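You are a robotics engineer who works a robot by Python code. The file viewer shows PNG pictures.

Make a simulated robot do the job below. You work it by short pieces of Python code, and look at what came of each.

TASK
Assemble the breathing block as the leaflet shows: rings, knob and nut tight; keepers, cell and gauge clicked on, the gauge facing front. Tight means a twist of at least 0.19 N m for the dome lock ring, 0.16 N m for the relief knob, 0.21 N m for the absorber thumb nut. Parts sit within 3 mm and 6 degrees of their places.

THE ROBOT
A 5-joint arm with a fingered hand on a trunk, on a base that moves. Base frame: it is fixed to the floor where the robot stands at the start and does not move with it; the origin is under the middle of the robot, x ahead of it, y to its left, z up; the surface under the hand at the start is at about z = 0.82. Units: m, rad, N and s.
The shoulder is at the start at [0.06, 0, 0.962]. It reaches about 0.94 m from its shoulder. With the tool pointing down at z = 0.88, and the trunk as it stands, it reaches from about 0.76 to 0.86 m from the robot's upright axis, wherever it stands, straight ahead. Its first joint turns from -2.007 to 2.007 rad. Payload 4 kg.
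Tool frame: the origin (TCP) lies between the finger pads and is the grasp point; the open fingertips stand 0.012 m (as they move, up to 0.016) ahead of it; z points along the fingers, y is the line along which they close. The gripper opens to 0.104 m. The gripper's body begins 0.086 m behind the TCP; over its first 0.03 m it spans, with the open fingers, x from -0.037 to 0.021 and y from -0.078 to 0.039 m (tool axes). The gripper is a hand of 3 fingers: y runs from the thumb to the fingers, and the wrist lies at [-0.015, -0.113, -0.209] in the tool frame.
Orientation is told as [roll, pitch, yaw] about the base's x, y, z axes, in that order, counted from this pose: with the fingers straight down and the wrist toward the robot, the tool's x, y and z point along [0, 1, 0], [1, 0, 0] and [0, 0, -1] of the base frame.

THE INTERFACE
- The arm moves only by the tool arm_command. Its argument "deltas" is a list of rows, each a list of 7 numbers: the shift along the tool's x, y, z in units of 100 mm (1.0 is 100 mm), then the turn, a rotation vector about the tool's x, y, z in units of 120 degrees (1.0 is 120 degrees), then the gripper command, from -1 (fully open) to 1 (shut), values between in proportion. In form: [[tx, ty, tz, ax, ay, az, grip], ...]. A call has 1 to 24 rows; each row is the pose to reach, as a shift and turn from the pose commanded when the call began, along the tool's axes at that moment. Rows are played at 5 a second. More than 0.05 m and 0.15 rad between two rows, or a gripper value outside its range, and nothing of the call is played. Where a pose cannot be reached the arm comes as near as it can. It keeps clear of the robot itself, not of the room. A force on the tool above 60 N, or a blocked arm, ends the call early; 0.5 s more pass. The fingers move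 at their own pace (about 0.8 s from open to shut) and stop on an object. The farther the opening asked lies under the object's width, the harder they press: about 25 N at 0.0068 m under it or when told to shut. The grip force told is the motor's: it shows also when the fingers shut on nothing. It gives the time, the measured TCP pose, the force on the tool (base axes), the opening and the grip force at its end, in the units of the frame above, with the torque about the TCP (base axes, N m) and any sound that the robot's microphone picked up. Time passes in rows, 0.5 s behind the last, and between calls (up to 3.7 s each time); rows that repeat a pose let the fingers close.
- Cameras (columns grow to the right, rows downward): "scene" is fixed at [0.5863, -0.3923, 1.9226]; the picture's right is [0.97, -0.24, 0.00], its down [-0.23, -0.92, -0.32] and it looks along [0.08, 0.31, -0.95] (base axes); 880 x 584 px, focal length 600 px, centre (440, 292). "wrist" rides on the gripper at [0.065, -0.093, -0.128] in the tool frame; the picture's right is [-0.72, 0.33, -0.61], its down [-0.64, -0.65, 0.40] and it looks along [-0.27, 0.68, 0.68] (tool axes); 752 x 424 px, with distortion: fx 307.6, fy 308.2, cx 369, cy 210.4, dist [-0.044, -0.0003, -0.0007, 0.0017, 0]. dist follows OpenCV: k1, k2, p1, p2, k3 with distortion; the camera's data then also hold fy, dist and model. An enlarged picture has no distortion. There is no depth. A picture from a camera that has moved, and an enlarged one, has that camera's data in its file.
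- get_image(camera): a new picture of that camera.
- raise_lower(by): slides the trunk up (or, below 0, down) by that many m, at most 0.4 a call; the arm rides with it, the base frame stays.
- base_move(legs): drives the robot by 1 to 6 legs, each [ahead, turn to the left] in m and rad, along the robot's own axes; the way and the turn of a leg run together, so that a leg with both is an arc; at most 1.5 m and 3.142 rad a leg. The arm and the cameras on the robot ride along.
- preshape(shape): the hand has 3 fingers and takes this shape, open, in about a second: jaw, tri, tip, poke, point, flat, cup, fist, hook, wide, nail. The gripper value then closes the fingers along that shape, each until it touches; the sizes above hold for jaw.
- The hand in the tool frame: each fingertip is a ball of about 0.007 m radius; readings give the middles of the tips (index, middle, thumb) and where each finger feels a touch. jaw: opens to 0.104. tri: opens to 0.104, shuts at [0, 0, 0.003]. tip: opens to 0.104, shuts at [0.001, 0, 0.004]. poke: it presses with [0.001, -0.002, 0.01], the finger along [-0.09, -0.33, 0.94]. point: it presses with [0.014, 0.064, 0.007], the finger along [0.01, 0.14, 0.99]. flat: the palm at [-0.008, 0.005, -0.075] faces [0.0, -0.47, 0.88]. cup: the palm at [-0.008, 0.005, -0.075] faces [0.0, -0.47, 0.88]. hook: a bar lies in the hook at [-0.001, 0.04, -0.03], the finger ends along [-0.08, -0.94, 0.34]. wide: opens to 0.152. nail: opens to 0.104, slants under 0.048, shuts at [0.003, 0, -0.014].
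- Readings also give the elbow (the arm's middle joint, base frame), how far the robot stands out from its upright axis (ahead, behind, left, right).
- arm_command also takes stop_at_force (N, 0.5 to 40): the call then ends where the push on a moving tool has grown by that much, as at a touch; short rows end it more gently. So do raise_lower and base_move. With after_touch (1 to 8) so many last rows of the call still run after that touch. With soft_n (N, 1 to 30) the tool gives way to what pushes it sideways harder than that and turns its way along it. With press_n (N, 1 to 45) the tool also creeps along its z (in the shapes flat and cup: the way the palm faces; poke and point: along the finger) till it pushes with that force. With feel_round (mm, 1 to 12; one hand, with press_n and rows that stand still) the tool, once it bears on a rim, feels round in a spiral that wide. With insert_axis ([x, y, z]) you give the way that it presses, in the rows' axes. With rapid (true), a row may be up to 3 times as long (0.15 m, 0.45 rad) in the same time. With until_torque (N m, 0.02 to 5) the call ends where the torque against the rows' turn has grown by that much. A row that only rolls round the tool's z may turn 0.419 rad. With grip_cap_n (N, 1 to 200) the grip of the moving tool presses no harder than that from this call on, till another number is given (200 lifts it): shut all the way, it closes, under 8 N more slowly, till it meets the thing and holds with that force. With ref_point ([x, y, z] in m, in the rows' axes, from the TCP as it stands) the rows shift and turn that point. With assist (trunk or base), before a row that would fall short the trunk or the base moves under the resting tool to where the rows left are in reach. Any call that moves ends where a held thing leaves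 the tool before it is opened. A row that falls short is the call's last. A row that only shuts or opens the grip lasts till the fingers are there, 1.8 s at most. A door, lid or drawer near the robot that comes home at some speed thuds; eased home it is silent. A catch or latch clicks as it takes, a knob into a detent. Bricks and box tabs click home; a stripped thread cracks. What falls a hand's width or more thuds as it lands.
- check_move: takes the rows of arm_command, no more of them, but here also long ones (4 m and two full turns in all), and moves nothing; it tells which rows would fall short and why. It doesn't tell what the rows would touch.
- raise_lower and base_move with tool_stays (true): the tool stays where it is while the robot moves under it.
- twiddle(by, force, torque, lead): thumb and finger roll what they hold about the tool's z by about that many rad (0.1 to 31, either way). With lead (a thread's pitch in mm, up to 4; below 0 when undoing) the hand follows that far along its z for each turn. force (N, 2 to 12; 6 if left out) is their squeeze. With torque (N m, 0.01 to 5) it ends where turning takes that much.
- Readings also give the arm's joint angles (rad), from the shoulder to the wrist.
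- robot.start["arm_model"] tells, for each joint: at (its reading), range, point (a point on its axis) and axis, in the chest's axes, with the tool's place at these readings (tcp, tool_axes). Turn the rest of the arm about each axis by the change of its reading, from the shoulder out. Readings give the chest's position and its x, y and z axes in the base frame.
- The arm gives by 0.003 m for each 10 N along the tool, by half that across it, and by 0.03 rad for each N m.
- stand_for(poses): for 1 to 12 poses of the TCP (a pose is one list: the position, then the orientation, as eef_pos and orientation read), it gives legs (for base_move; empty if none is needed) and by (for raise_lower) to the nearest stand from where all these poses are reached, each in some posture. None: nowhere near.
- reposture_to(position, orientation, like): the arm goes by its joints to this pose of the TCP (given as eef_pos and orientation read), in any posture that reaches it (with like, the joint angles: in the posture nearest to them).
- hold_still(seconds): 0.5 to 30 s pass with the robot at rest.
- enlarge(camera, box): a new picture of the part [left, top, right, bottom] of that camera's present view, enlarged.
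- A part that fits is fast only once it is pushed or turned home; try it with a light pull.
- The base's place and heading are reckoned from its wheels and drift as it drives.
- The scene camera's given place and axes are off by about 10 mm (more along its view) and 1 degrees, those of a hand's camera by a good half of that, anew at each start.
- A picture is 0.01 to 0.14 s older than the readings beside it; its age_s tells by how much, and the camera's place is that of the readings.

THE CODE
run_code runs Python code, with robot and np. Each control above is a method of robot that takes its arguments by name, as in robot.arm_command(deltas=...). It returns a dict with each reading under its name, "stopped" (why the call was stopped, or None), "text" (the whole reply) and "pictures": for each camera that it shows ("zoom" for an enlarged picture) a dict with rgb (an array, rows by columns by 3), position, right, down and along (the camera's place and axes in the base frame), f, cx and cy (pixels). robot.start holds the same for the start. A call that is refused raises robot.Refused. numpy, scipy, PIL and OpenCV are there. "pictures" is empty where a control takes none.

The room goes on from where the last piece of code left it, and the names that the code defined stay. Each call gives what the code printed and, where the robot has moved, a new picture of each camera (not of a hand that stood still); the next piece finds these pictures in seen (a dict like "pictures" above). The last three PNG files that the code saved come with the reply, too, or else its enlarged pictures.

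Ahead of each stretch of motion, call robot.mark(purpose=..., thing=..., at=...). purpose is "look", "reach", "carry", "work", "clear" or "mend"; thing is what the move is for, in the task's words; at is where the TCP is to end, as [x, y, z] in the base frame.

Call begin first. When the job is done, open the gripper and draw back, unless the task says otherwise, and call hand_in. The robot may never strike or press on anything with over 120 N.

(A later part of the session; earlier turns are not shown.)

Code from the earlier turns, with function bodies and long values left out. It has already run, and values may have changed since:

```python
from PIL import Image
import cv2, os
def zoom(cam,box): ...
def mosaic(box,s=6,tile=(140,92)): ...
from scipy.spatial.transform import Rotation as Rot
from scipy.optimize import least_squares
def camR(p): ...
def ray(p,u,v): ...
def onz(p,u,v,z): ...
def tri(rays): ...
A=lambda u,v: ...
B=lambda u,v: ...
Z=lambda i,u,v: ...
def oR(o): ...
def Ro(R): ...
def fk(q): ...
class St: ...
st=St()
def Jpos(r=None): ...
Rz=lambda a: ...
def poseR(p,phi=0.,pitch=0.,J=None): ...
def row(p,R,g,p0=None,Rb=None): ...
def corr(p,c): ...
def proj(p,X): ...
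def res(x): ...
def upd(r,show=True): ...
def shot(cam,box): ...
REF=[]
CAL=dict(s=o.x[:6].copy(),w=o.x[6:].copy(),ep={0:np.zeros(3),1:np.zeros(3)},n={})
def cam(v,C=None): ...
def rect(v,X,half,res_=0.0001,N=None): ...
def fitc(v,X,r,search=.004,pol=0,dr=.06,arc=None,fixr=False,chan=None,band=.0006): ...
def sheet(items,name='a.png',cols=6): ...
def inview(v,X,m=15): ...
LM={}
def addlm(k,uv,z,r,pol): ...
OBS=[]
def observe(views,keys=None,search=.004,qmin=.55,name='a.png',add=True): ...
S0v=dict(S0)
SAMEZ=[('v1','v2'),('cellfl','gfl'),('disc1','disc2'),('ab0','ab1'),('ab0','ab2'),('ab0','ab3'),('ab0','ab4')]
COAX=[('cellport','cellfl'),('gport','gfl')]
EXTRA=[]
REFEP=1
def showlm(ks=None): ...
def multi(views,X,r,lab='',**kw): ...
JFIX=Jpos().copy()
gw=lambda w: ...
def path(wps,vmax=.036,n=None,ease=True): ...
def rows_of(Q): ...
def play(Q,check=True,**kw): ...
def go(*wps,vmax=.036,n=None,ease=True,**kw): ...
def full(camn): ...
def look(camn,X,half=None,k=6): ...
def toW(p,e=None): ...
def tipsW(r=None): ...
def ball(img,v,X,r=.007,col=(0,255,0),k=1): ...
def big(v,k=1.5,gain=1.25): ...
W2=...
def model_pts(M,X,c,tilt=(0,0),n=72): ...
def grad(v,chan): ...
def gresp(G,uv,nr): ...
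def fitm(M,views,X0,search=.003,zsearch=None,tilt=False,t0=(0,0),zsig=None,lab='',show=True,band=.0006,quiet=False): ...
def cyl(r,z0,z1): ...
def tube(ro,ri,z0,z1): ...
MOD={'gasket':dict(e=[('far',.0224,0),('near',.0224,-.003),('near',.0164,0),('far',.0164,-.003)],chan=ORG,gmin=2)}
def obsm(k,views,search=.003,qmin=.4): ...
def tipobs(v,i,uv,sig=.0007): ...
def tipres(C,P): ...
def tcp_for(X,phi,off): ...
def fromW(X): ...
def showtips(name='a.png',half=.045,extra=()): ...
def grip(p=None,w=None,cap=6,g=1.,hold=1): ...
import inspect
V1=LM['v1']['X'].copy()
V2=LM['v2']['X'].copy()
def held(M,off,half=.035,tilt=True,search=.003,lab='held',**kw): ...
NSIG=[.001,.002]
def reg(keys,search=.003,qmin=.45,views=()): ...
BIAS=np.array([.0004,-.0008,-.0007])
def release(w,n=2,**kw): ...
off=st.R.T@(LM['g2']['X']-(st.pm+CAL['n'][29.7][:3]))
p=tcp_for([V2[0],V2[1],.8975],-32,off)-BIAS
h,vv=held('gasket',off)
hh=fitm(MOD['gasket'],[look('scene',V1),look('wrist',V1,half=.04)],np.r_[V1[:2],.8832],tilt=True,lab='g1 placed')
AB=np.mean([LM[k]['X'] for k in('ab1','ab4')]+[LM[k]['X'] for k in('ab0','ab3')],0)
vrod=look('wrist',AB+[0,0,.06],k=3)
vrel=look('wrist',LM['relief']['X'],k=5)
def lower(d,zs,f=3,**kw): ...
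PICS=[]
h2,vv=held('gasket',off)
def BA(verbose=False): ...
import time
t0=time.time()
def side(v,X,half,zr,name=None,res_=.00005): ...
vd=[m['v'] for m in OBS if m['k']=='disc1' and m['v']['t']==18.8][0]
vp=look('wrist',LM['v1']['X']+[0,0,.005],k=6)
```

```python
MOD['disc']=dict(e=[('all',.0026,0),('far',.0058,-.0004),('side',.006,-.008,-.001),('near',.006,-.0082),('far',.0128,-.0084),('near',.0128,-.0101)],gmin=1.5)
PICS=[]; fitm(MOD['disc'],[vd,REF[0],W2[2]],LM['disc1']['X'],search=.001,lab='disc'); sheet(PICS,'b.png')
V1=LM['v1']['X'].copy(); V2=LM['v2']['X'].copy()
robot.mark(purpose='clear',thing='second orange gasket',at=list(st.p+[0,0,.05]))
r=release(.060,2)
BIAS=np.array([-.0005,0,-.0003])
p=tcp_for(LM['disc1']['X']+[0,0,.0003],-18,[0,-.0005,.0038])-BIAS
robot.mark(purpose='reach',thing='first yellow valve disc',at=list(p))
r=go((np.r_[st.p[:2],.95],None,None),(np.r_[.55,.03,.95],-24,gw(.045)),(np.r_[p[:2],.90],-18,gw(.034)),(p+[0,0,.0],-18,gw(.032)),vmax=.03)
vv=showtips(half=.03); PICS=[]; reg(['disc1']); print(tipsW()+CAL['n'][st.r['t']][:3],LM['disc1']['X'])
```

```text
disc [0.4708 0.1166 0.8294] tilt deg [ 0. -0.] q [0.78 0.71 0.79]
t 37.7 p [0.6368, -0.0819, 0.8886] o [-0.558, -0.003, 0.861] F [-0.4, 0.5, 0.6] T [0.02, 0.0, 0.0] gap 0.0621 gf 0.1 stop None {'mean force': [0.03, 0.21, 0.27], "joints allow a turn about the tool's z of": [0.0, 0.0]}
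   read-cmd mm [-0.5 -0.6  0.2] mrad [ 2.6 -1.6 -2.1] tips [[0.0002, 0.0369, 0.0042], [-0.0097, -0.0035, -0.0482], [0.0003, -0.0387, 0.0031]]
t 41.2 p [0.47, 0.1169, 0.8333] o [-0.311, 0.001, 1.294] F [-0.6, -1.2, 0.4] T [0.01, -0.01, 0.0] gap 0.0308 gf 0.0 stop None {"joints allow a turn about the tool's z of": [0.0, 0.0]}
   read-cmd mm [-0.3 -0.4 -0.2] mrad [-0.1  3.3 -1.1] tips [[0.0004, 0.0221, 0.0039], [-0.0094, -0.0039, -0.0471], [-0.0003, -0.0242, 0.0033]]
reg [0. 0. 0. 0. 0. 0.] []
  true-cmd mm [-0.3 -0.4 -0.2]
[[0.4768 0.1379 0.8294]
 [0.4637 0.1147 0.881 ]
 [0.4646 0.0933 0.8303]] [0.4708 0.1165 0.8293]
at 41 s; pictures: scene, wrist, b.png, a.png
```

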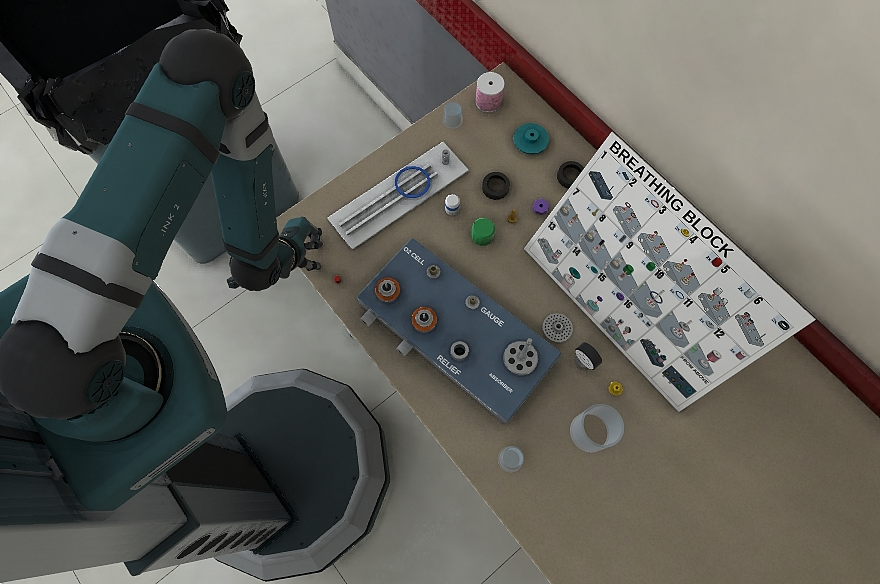

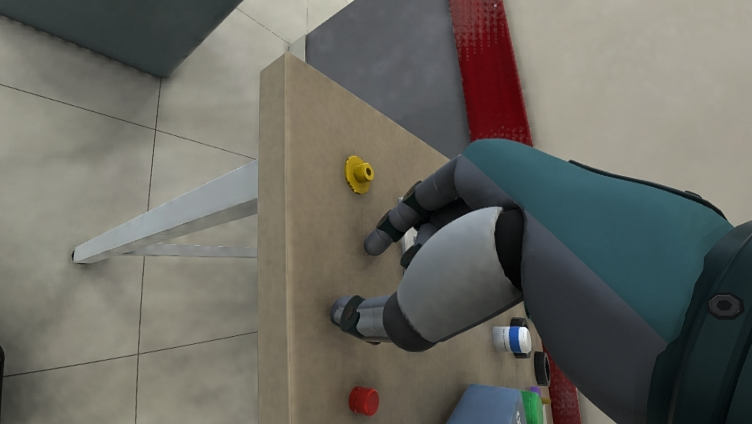

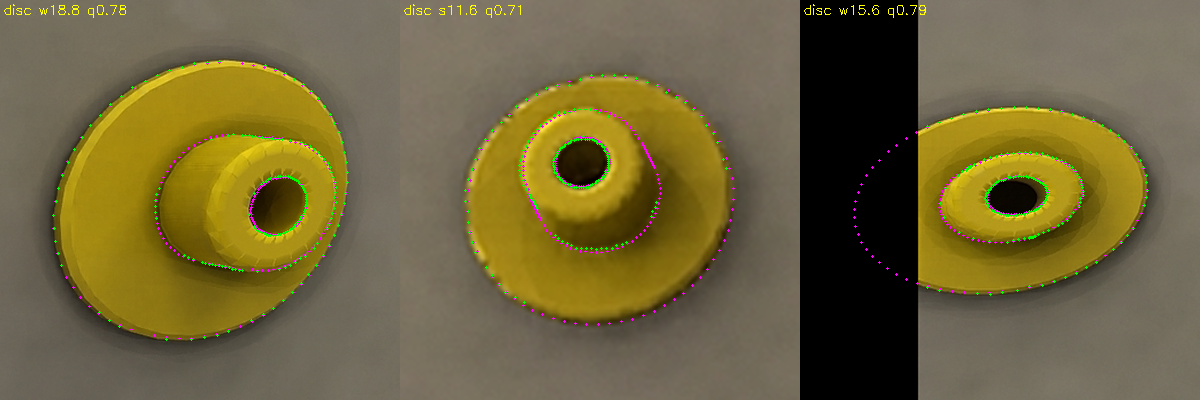

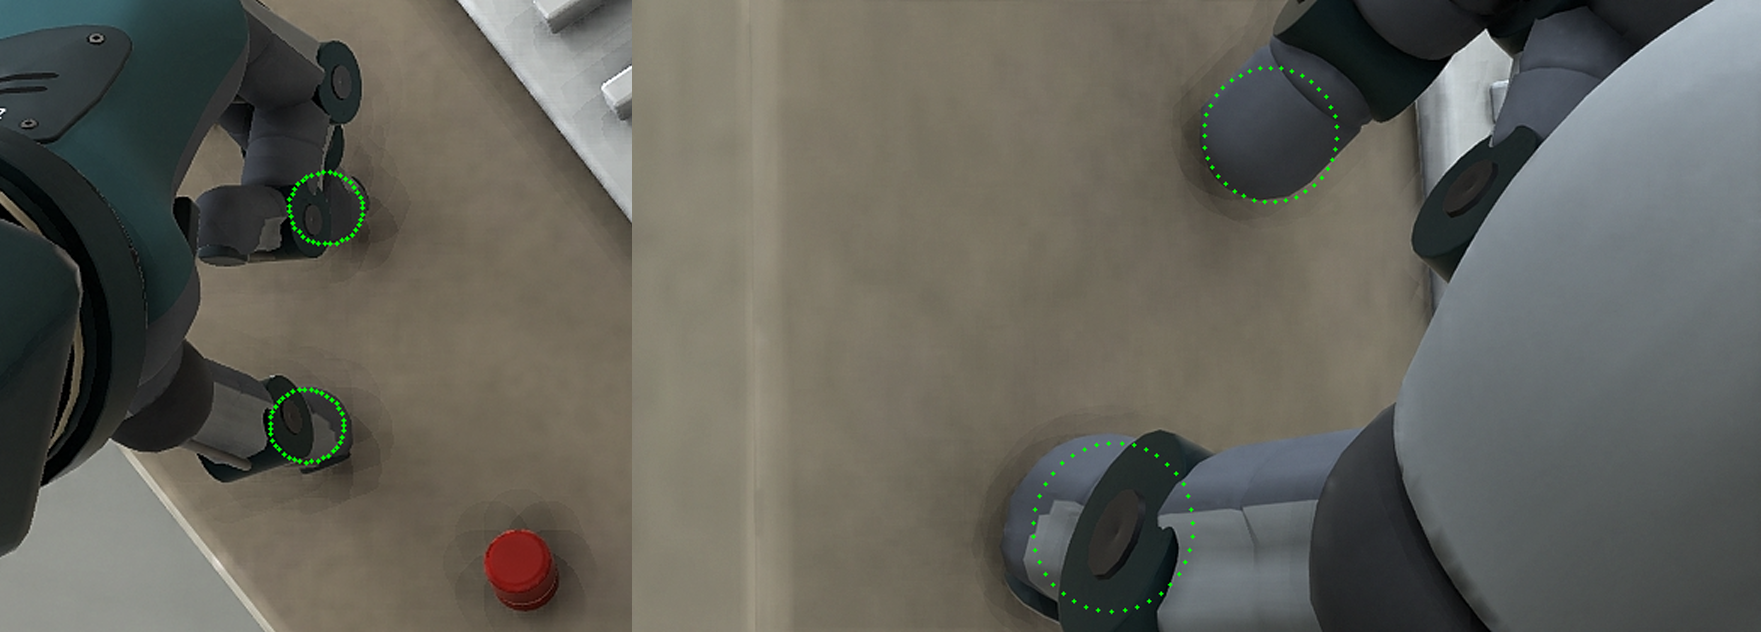

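```python
print(st.r['text'])
OBS[:]=[m for m in OBS if not(m['k']=='disc1' and m['v']['t']>40)]
w=full('wrist'); Xd=onz(cam(w),369,173,.8293); print(Xd)
vw=look('wrist',Xd,k=6); vs=look('scene',Xd)
PICS=[]; d1=fitm(MOD['disc'],[vw],Xd,search=.004,lab='disc',tilt=True); sheet(PICS,'b.png'); Image.fromarray(big(vs)).save('a.png')
X=d1['X']; print('moved by',X-LM['disc1']['X'],'radial',np.hypot(*(X-JFIX)[:2]))
Sc=cam(S0v); print('corner',onz(Sc,267,226,.819))
```

```text
t: 41.2
eef_pos: [0.47, 0.1169, 0.8333]
orientation: [-0.311, 0.001, 1.294]
force: [-0.6, -1.2, 0.4]
torque: [0.01, -0.01, 0.0]
finger_gap: 0.0308
gripper_force: 0.0
shape: tip
fingertips: [[0.0004, 0.0221, 0.0039], [-0.0094, -0.0039, -0.0471], [-0.0003, -0.0242, 0.0033]]
joint angles: [-0.487, 1.288, 0.0, 2.234, 0.0, -1.084, -0.492]
elbow: [0.4493, 0.0972, 1.3836]
joints allow a turn about the tool's z of: [0.0, 0.0]
trunk travel left (down, up): [-0.835, 0.155]
robot x, y, heading: [0.1896, -0.1915, 0.427]
stands out: [0.436, 0.286, 0.326, 0.326]
chest position: [0.1885, -0.1911, 1.3218]
chest axes: [[0.9129, 0.4081, 0.0], [-0.4081, 0.9129, -0.0002], [-0.0001, 0.0001, 1.0]]
[0.4565 0.1791 0.8293]
disc [0.4558 0.1797 0.8293] tilt deg [ 0.6 -0.4] q [0.83]
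moved by [-0.015   0.0631 -0.    ] radial 0.40630683825157804
corner [0.3822 0.21   0.819 ]
at 41 s; pictures: b.png, a.png
```

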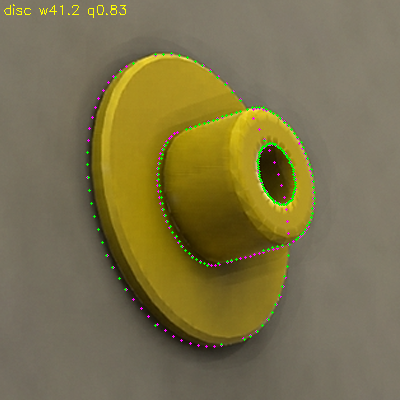

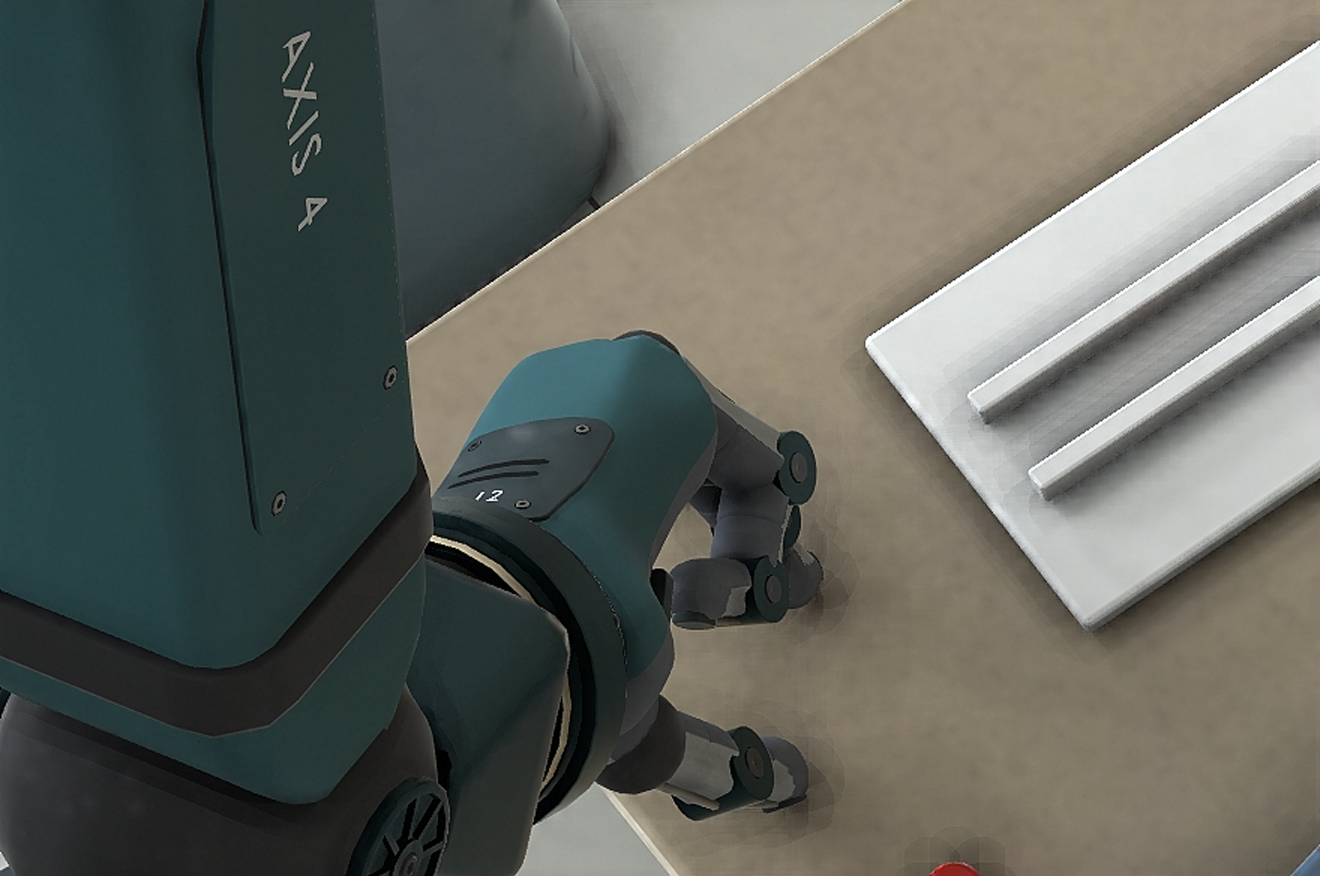

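```python
LM['disc1b']=dict(X=d1['X'].copy(),M='disc',r=.013)
p=tcp_for(LM['disc1b']['X']+[0,0,.0003],-18,[0,-.0008,.0038])-BIAS
robot.mark(purpose='mend',thing='first yellow valve disc, which has shifted',at=list(p))
r=go((np.r_[st.p[:2],.875],None,None),(np.r_[p[:2],.875],None,None),(p+[0,0,.02],None,None),vmax=.02)
PICS=[]; X=LM['disc1b']['X']; d1=fitm(MOD['disc'],[look('scene',X),look('wrist',X,half=.02)],X,search=.003,zsearch=0,zsig=1e-5,lab='disc'); sheet(PICS,'b.png')
vv=showtips(half=.04); print(tipsW())
```

```text
t 43.3 p [0.4549, 0.1812, 0.8526] o [-0.311, 0.002, 1.419] F [-0.1, 0.2, -0.6] T [-0.01, -0.02, 0.03] gap 0.0332 gf 0.1 stop None {"joints allow a turn about the tool's z of": [0.0, 0.0]}
   read-cmd mm [-0.4  0.6 -0.9] mrad [-1.5  3.4 -1.4] tips [[0.0004, 0.0221, 0.0039], [-0.0094, -0.0039, -0.0471], [-0.0003, -0.0242, 0.0033]]
disc [0.4538 0.1802 0.8293] tilt deg [ 0. -0.] q [0.19 0.79]
[[0.459  0.2029 0.8487]
 [0.4489 0.1783 0.9003]
 [0.4525 0.1571 0.8496]]
at 43 s; pictures: scene, wrist, b.png, a.png
```

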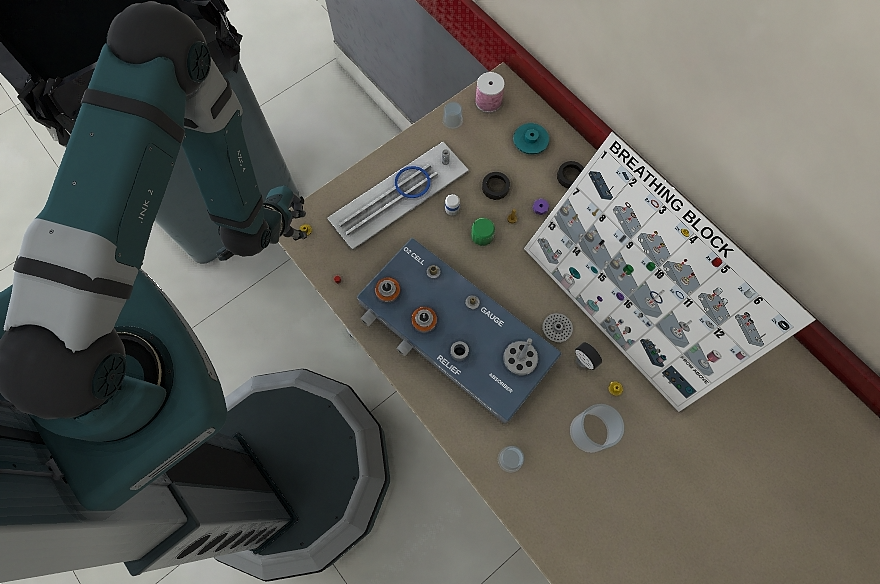

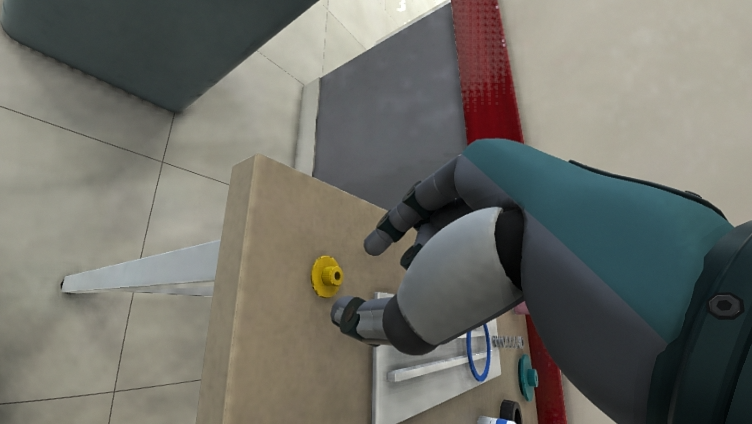

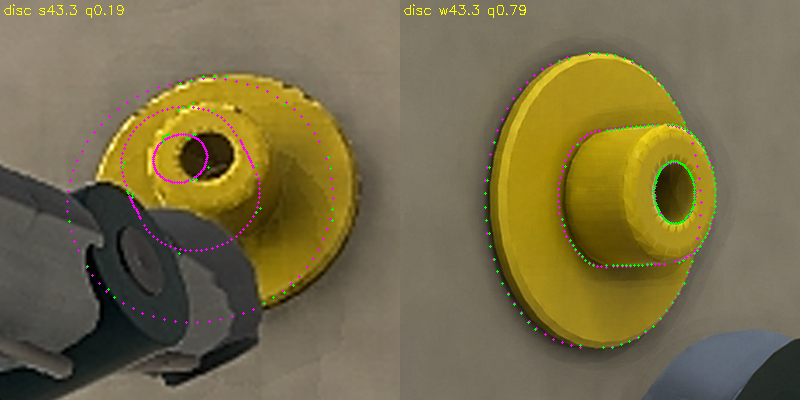

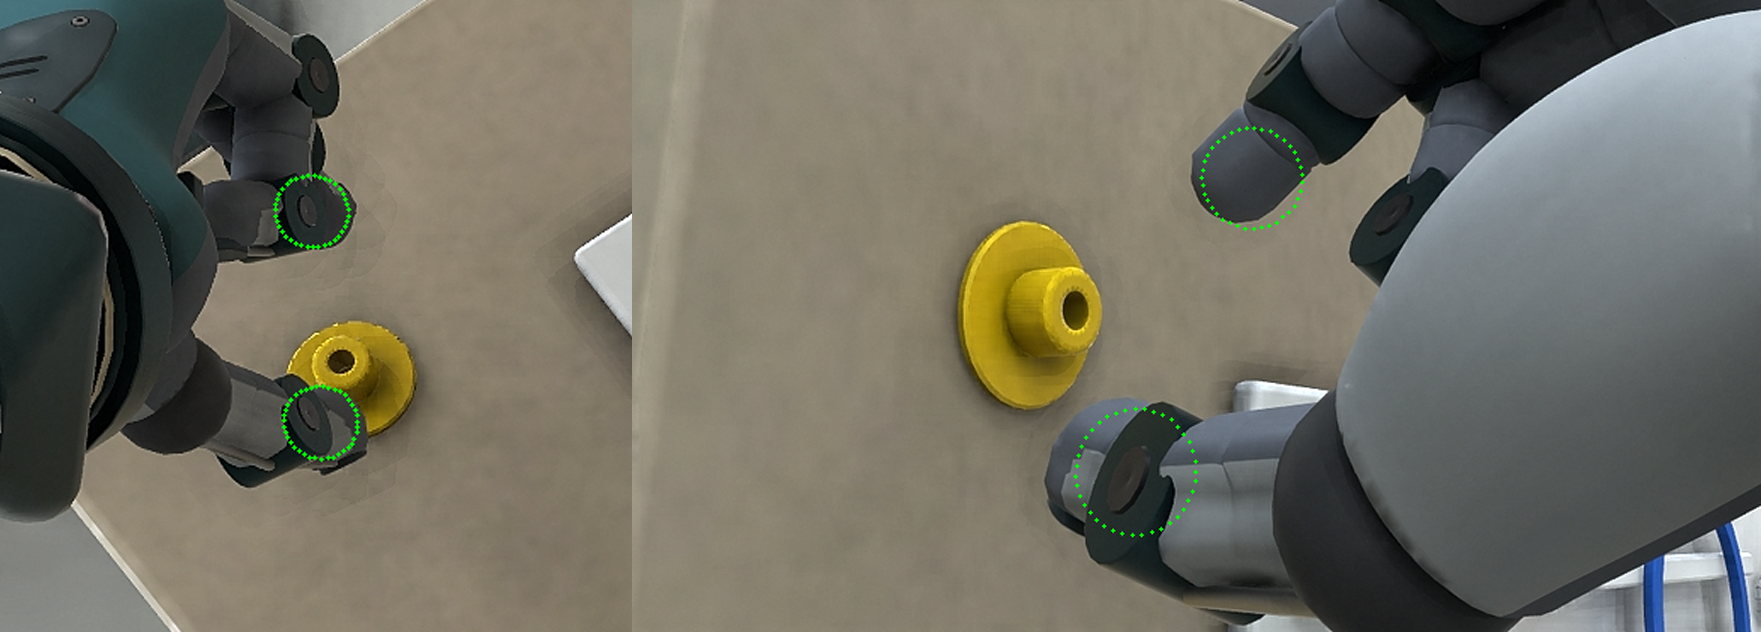

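```python
NSIG=[np.array([.0011,.0011,.0006]),.002]
PICS=[]; d1=fitm(MOD['disc'],[look('scene',X)],X,search=.004,lab='disc'); LM['disc1b']['X']=d1['X']
reg(['disc1b']); OBS[:]=[m for m in OBS if m['k']!='disc1b']
def truep(): return st.pm+CAL['n'].get(st.r['t'],np.zeros(6))[:3]
def aim(X,off):
    """commanded TCP that brings the tool point off to X"""
    return st.p+(fromW(X)-(truep()+st.R@np.array(off)))
p=aim(d1['X']+[0,0,.0002],[0,-.0008,.0038]); print(p-st.p)
robot.mark(purpose='reach',thing='first yellow valve disc',at=list(p))
r=go((p,None,None),vmax=.008)
reg(['disc1b']); OBS[:]=[m for m in OBS if m['k']!='disc1b']; print(truep()+st.R@[0,-.0008,.0038]-d1['X']); sheet(PICS,'b.png')
vv=showtips(half=.03)
```

```text
disc [0.4563 0.1799 0.8293] tilt deg [0. 0.] q [0.6]
reg [ 2.3 -0.5  0.2 -0.  -0.1  0. ] [('disc1b', np.float64(0.03))]
  true-cmd mm [ 1.9  0.1 -0.7]
[-0.002   0.0001 -0.0197]
t 44.7 p [0.4534, 0.1805, 0.8346] o [-0.311, 0.001, 1.419] F [0.8, 0.5, -0.2] T [-0.01, 0.01, 0.04] gap 0.0332 gf 0.1 stop None {"joints allow a turn about the tool's z of": [0.0, 0.0]}
   read-cmd mm [ 0.1 -0.2  0.8] mrad [-0.5  3.3 -5.7] tips [[0.0004, 0.0221, 0.0039], [-0.0094, -0.0039, -0.0471], [-0.0003, -0.0242, 0.0033]]
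reg [ 0.5 -1.3 -0.  -0.  -0.  -0. ] [('disc1b', np.float64(0.02))]
  true-cmd mm [ 0.6 -1.6  0.8]
[-0.0013 -0.0017  0.0016]
at 45 s; pictures: scene, wrist, b.png, a.png
```

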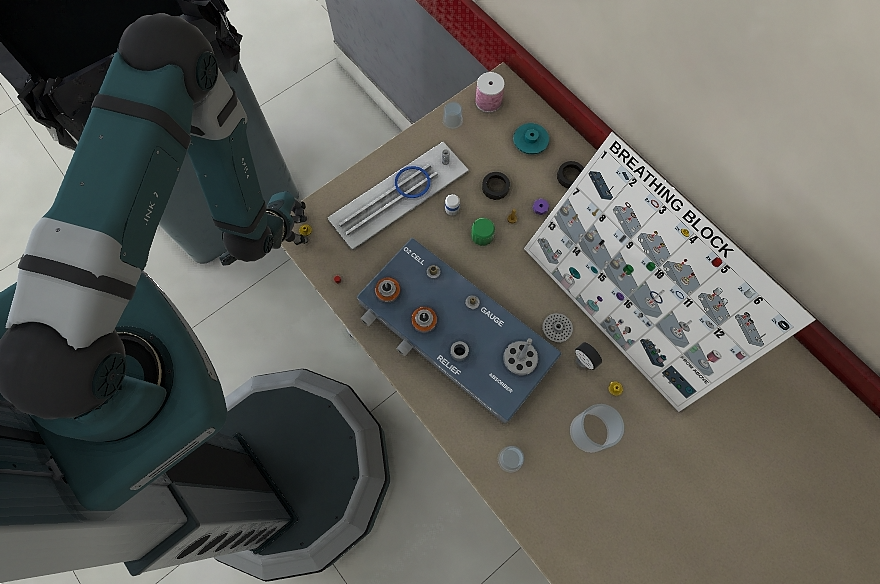

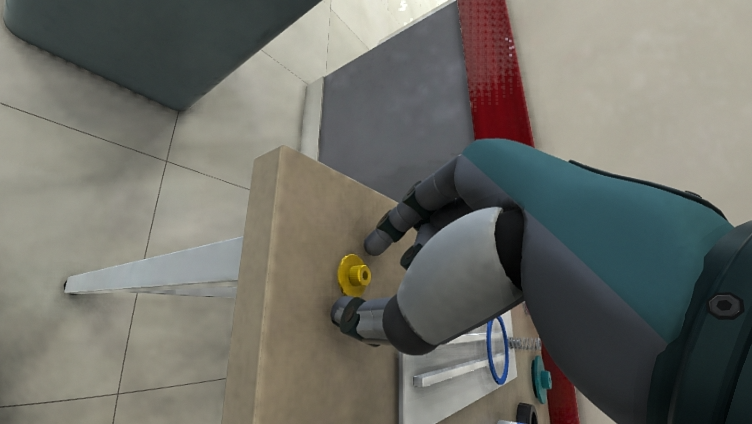

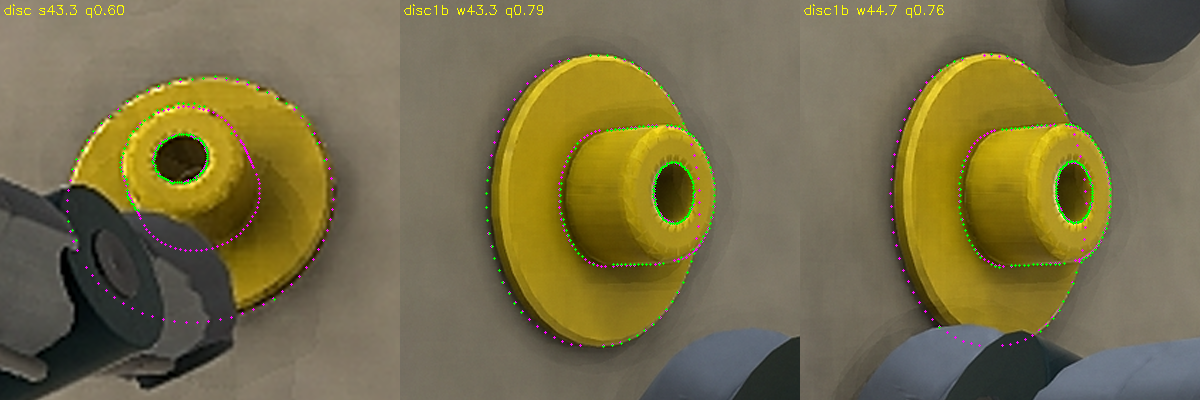

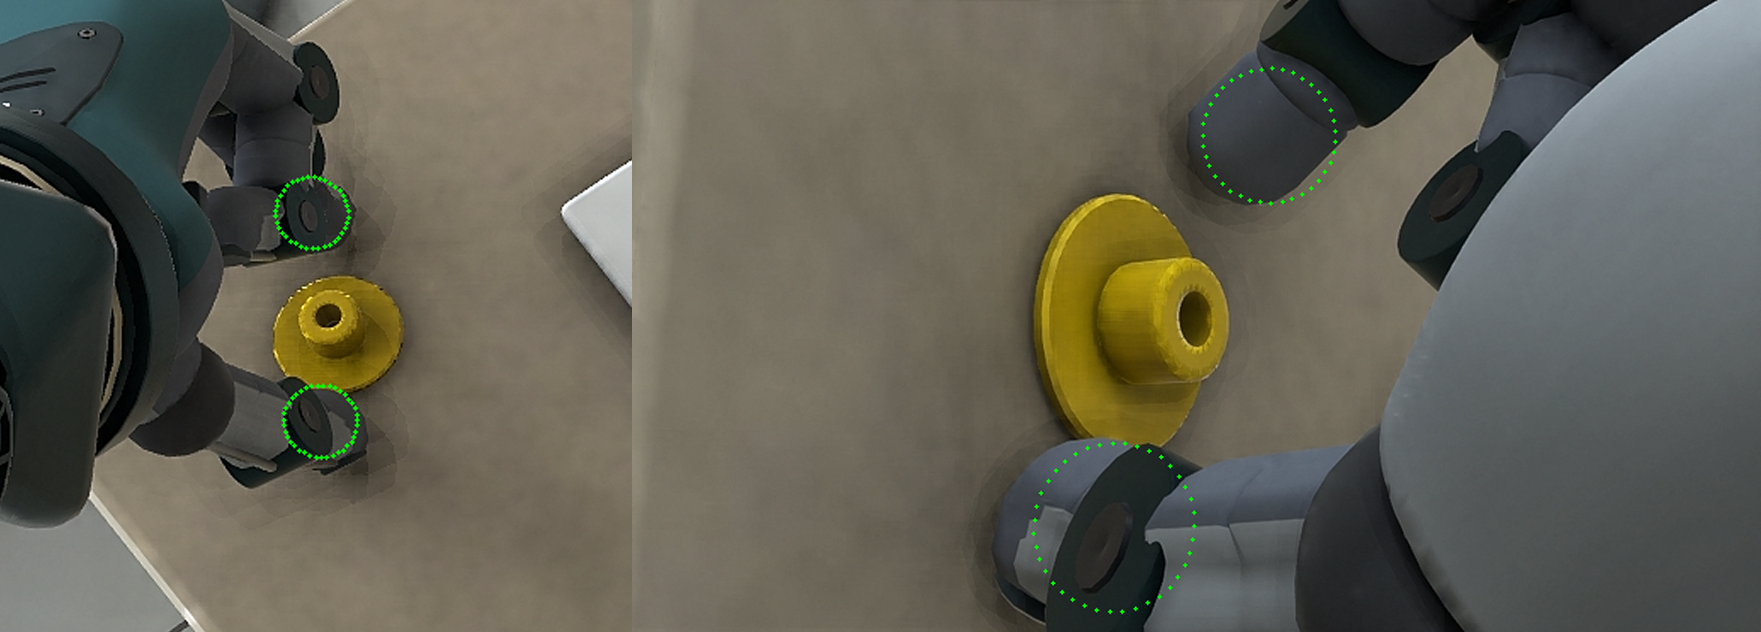

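```python
r=play([(st.p+[.0004,.0005,-.0005],st.phi,1.)],grip_cap_n=5)
vv=showtips(half=.025)
PICS=[]; h=fitm(MOD['disc'],[look('scene',X)],LM['disc1b']['X'],tilt=True,lab='disc'); h=fitm(MOD['disc'],[vv[1]],LM['disc1b']['X'],tilt=True,lab='disc'); sheet(PICS,'b.png')
```

```text
t 46.6 p [0.4534, 0.1804, 0.8351] o [-0.311, -0.001, 1.419] F [-0.9, -0.4, 1.0] T [-0.01, -0.01, 0.01] gap 0.0052 gf 3.0 stop None {'touch': [[0.0003, 0.0044, 0.0069], None, [-0.002, -0.0086, 0.0041]], "joints allow a turn about the tool's z of": [0.0, 0.0]}
   read-cmd mm [-0.3 -0.8  1.8] mrad [ 1.5  3.  -5.5] tips [[0.0015, 0.0079, 0.0041], [-0.0089, -0.0046, -0.0522], [0.0004, -0.015, 0.0027]]
disc [0.456  0.1763 0.8293] tilt deg [-0.1  0.7] q [0.69]
disc [0.4559 0.178  0.8293] tilt deg [-1.6  1.3] q [0.31]
at 47 s; pictures: scene, wrist, a.png, b.png
```

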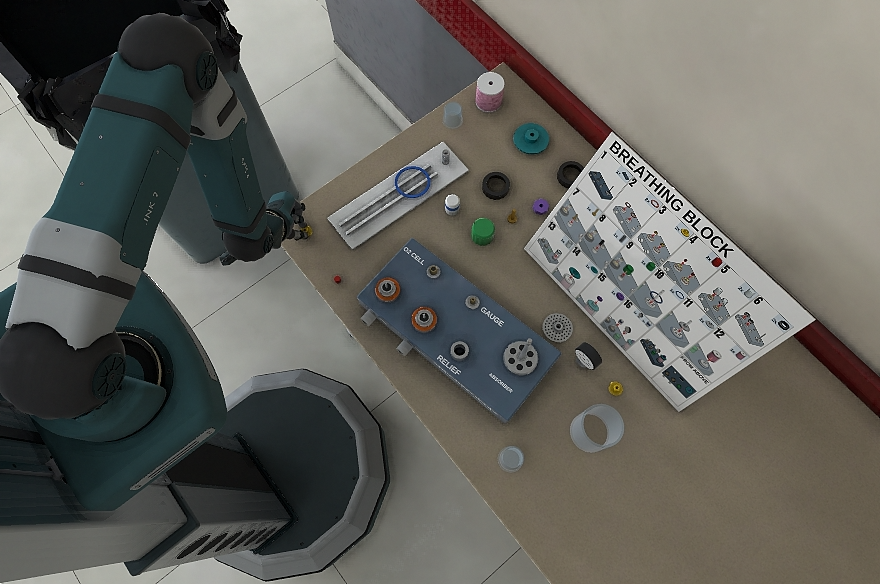

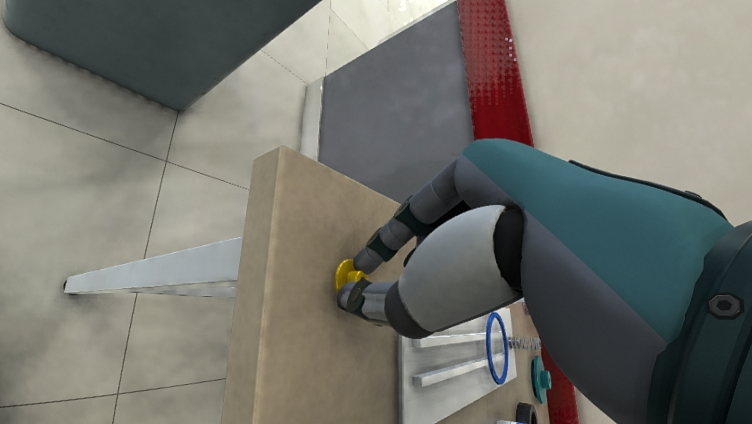

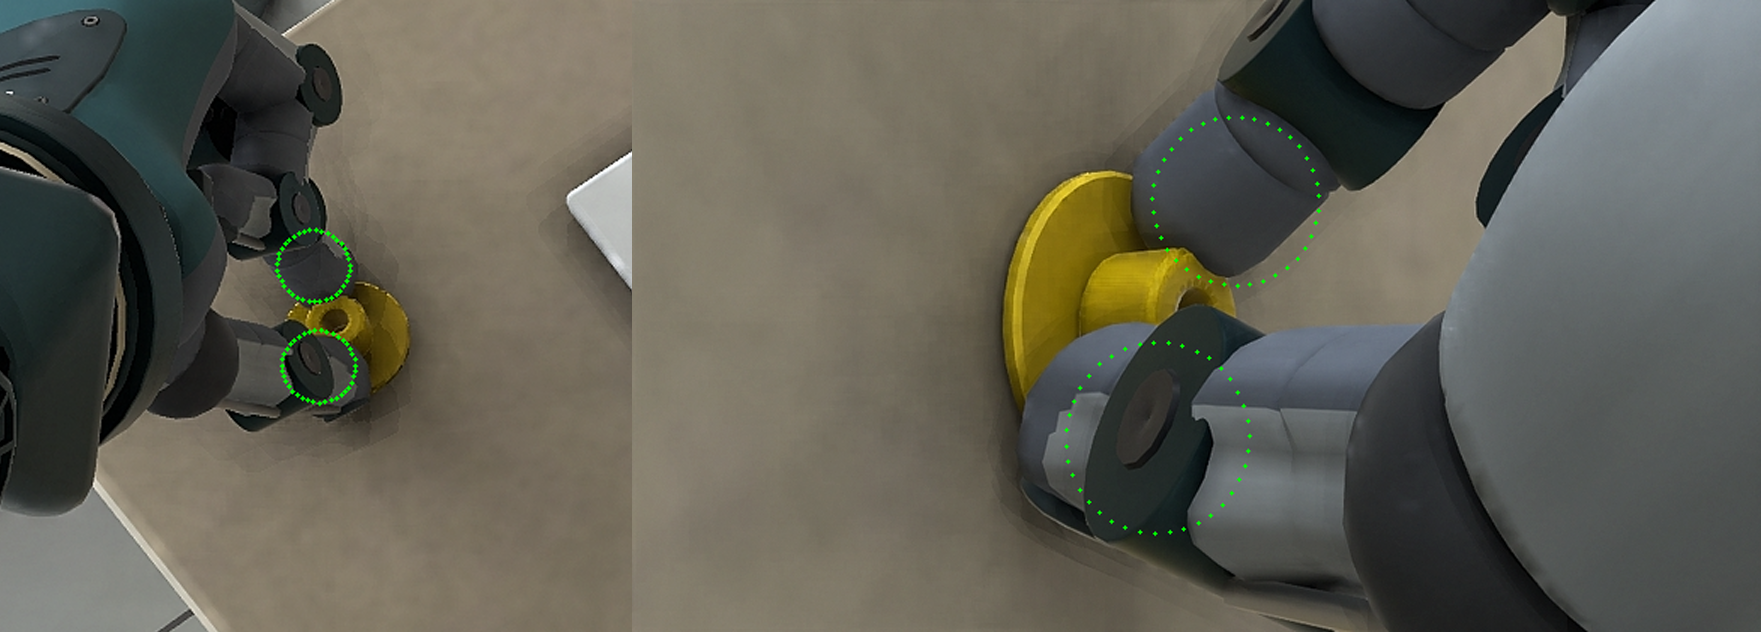

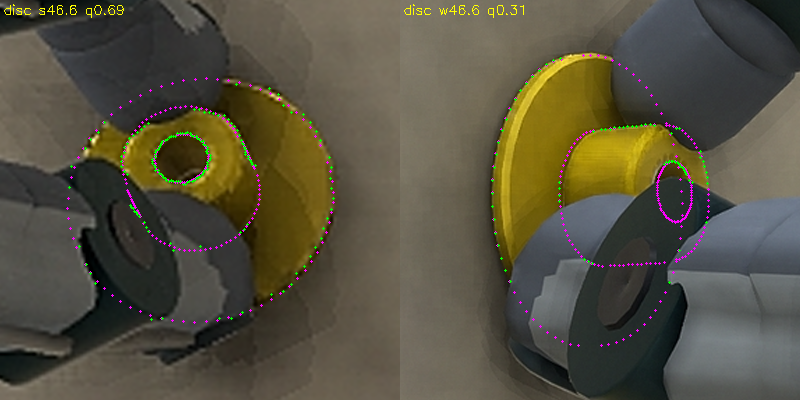

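```python
off=np.array([-.0005,-.0028,.005])
BIAS=np.array([.0005,-.0005,-.0003])
p=tcp_for([V1[0],V1[1],.9235],-18,off)-BIAS
robot.mark(purpose='carry',thing='first yellow valve disc',at=list(p-[0,0,.018]))
Q=[(st.p+[0,0,z],st.phi,1.) for z in(.003,.008)]; p0=st.p.copy(); st.p=Q[-1][0]; Q+=path([(np.r_[p0[:2],.93],None,None),(np.r_[p[:2],.945],None,None),(p,None,None)],vmax=.025); st.p=p0
r=play(Q)
PICS=[]; reg(['v1','v2','cellport','disc1x'][:3]); h,vv=held('disc',off,half=.025); print(h['X']-V1); sheet(PICS,'a.png',cols=5)
```

```text
t 50.4 p [0.5859, -0.0066, 0.9285] o [-0.31, -0.001, 0.832] F [0.2, 0.1, 0.2] T [-0.02, 0.03, -0.05] gap 0.0075 gf 3.0 stop None {'touch': [[0.0001, 0.0019, 0.0041], None, [-0.0015, -0.0091, 0.0035]], "joints allow a turn about the tool's z of": [0.0, 0.0]}
   read-cmd mm [-1.5  0.5  0.1] mrad [ 3.5  2.4 -0.5] tips [[0.0008, 0.0066, 0.0045], [-0.0083, -0.004, -0.0534], [0.0008, -0.0143, 0.0028]]
reg [ 1.4 -0.6  0.3 -0.3 -0.3  0.4] [('v1', np.float64(0.02)), ('v2', np.float64(0.02))]
  true-cmd mm [-0.1 -0.1  0.4]
held [ 0.588  -0.01    0.9242] tilt deg [-2.1  2.7] q [0.59 0.25]
[0.0005 0.0011 0.0301]
at 50 s; pictures: scene, wrist, a.png
```

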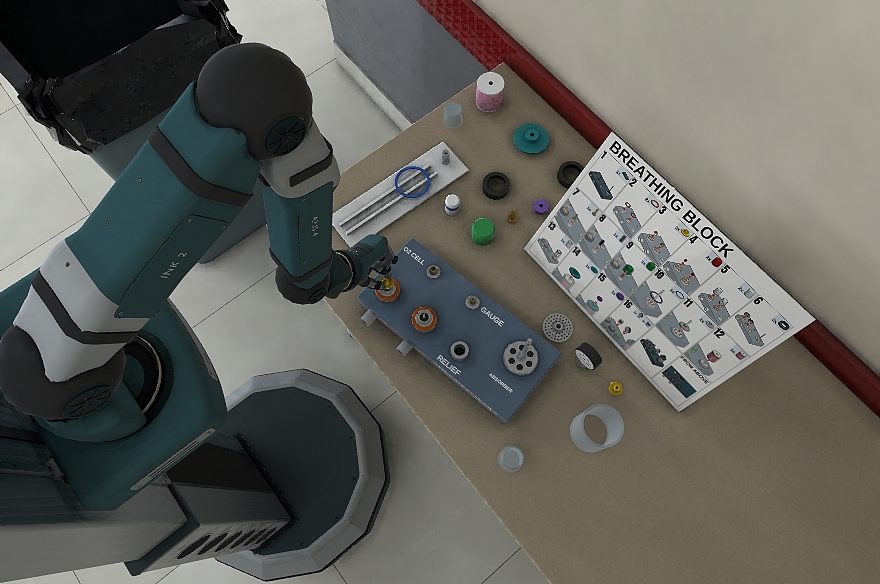

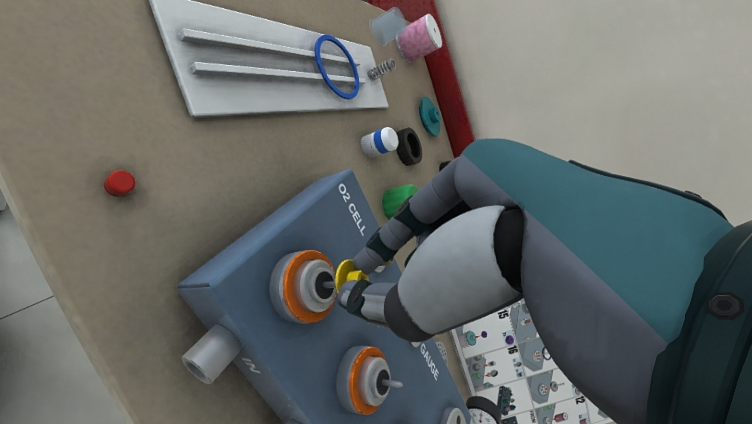

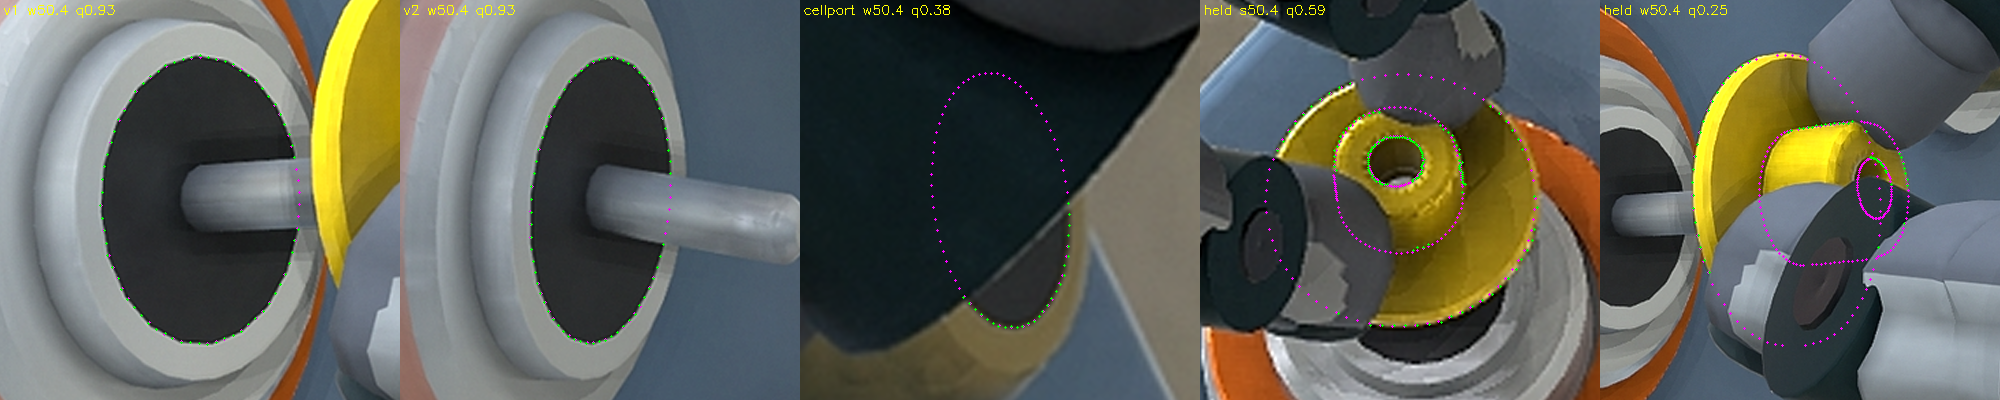

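```python
def bottom(h,z): return h['X']+Rot.from_rotvec([*h['t'],0]).as_matrix()@[0,0,z]
r=lower(V1-bottom(h,-.007),[.001,.003,.0055,.008,.012,.016,.0185,.0195],f=2)
PICS=[]; reg(['v2']); h2,vv=held('disc',off,half=.025); print(h2['X']-V1); sheet(PICS,'a.png',cols=5)
```

```text
t 52.3 p [0.5863, -0.0071, 0.9087] o [-0.313, 0.001, 0.829] F [-0.9, -0.4, 0.3] T [0.02, 0.05, 0.02] gap 0.0075 gf 3.0 stop None {'touch': [[0.0009, 0.0037, 0.0046], None, [-0.0008, -0.0087, 0.0047]], "joints allow a turn about the tool's z of": [0.0, 0.0]}
   read-cmd mm [-0.9  0.8 -0.2] mrad [ 0.   1.5 -1.7] tips [[0.0008, 0.0066, 0.0045], [-0.0083, -0.004, -0.0534], [0.0008, -0.0143, 0.0028]]
reg [ 2.3 -0.   0.8 -0.5 -0.4  0.3] [('v2', np.float64(0.03))]
  true-cmd mm [1.4 0.8 0.5]
held [ 0.5877 -0.0118  0.9053] tilt deg [-3.4  3.4] q [0.52 0.26]
[ 0.0002 -0.0008  0.0113]
at 52 s; pictures: scene, wrist, a.png
```

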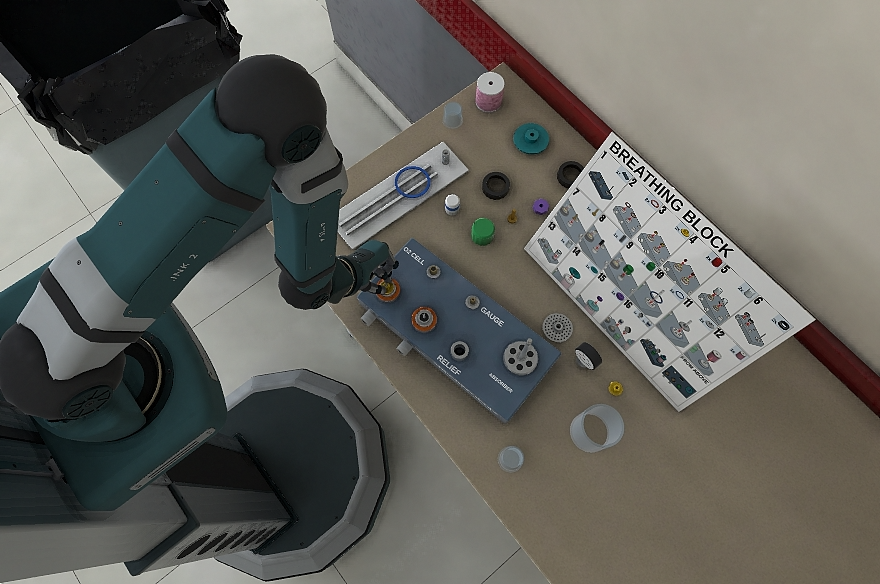

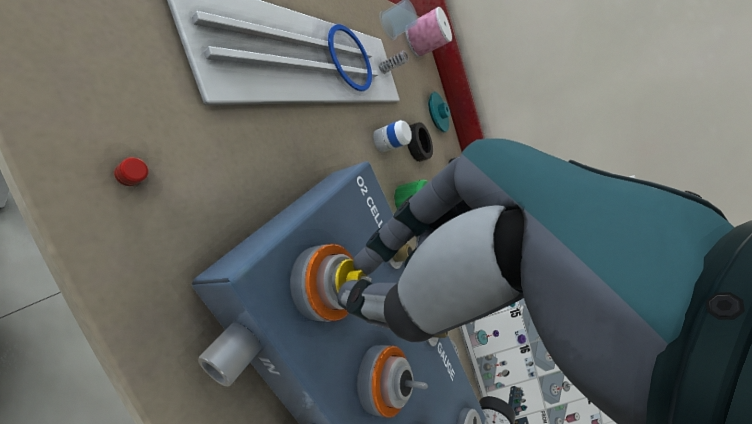

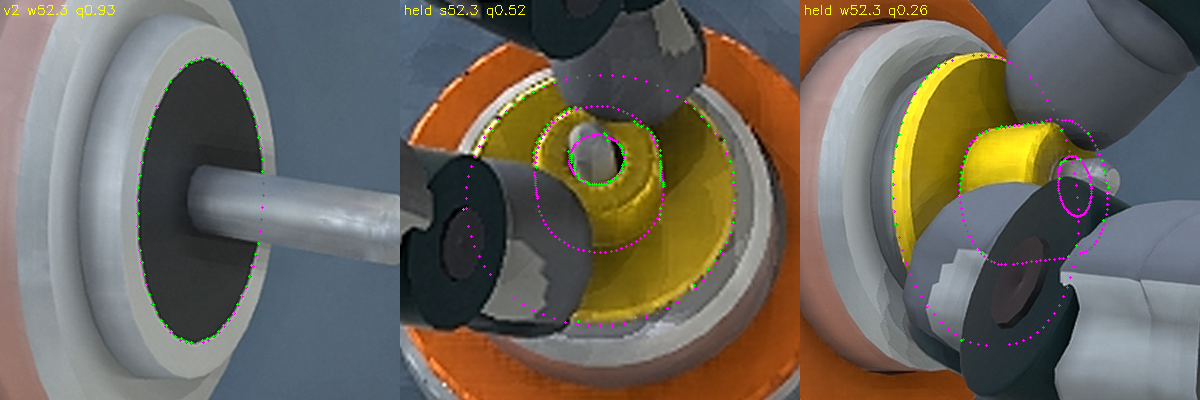

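```python
def axisz(v,uv,X):
    o,d=ray(cam(v),*uv); s=((np.array(X[:2])-o[:2])@d[:2])/(d[:2]@d[:2]); return o+s*d
AB=np.mean([LM[k]['X'] for k in('ab1','ab4','ab0','ab3')],0); print(AB,'rod top',axisz(vrod,(848/1.5,594/1.5),AB),'thread start',axisz(vrod,(752/1.5,568/1.5),AB))
Sc=cam(S0v)
Xg,e=tri([ray(Sc,*B(1222,648)),ray(cam(vrod),351/1.5,404/1.5)]); print('gauge dial centre',Xg,e)
print('tube base',onz(Sc,*B(1255,1008),.819))
vg=look('scene',Xg+[0.01,-.03,-.02]); Image.fromarray(big(vg,2,1.4)).save('a.png')
cw=cam(full('wrist')); vc=look('scene',cw['position']); im=big(vc); ball(im,vc,cw['position'],r=.02,k=1.5); Image.fromarray(im).save('b.png')
PICS=[]
MOD['keeper']=dict(e=[('far',.0058,-.0004),('side',.006,-.011,-.001),('near',.006,-.0115)],gmin=2)
vk=look('wrist',LM['m_keeper']['X']); vk0=look('scene',LM['m_keeper']['X'])
k1=fitm(MOD['keeper'],[vk,vk0],LM['m_keeper']['X']+[0,0,.001],lab='keeper'); sheet(PICS,'c.png')
```

```text
[ 0.7878 -0.1968  0.8792] rod top [ 0.7877 -0.1971  0.9941] thread start [ 0.7877 -0.1971  0.9773]
gauge dial centre [ 0.8996 -0.2276  0.8659] [np.float64(0.00010338438188154807), np.float64(0.00010338438188166548)]
tube base [ 0.8805 -0.3482  0.819 ]
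keeper [0.4977 0.0537 0.835 ] tilt deg [-0. -0.] q [0.65 0.15]
at 52 s; pictures: a.png, b.png, c.png
```

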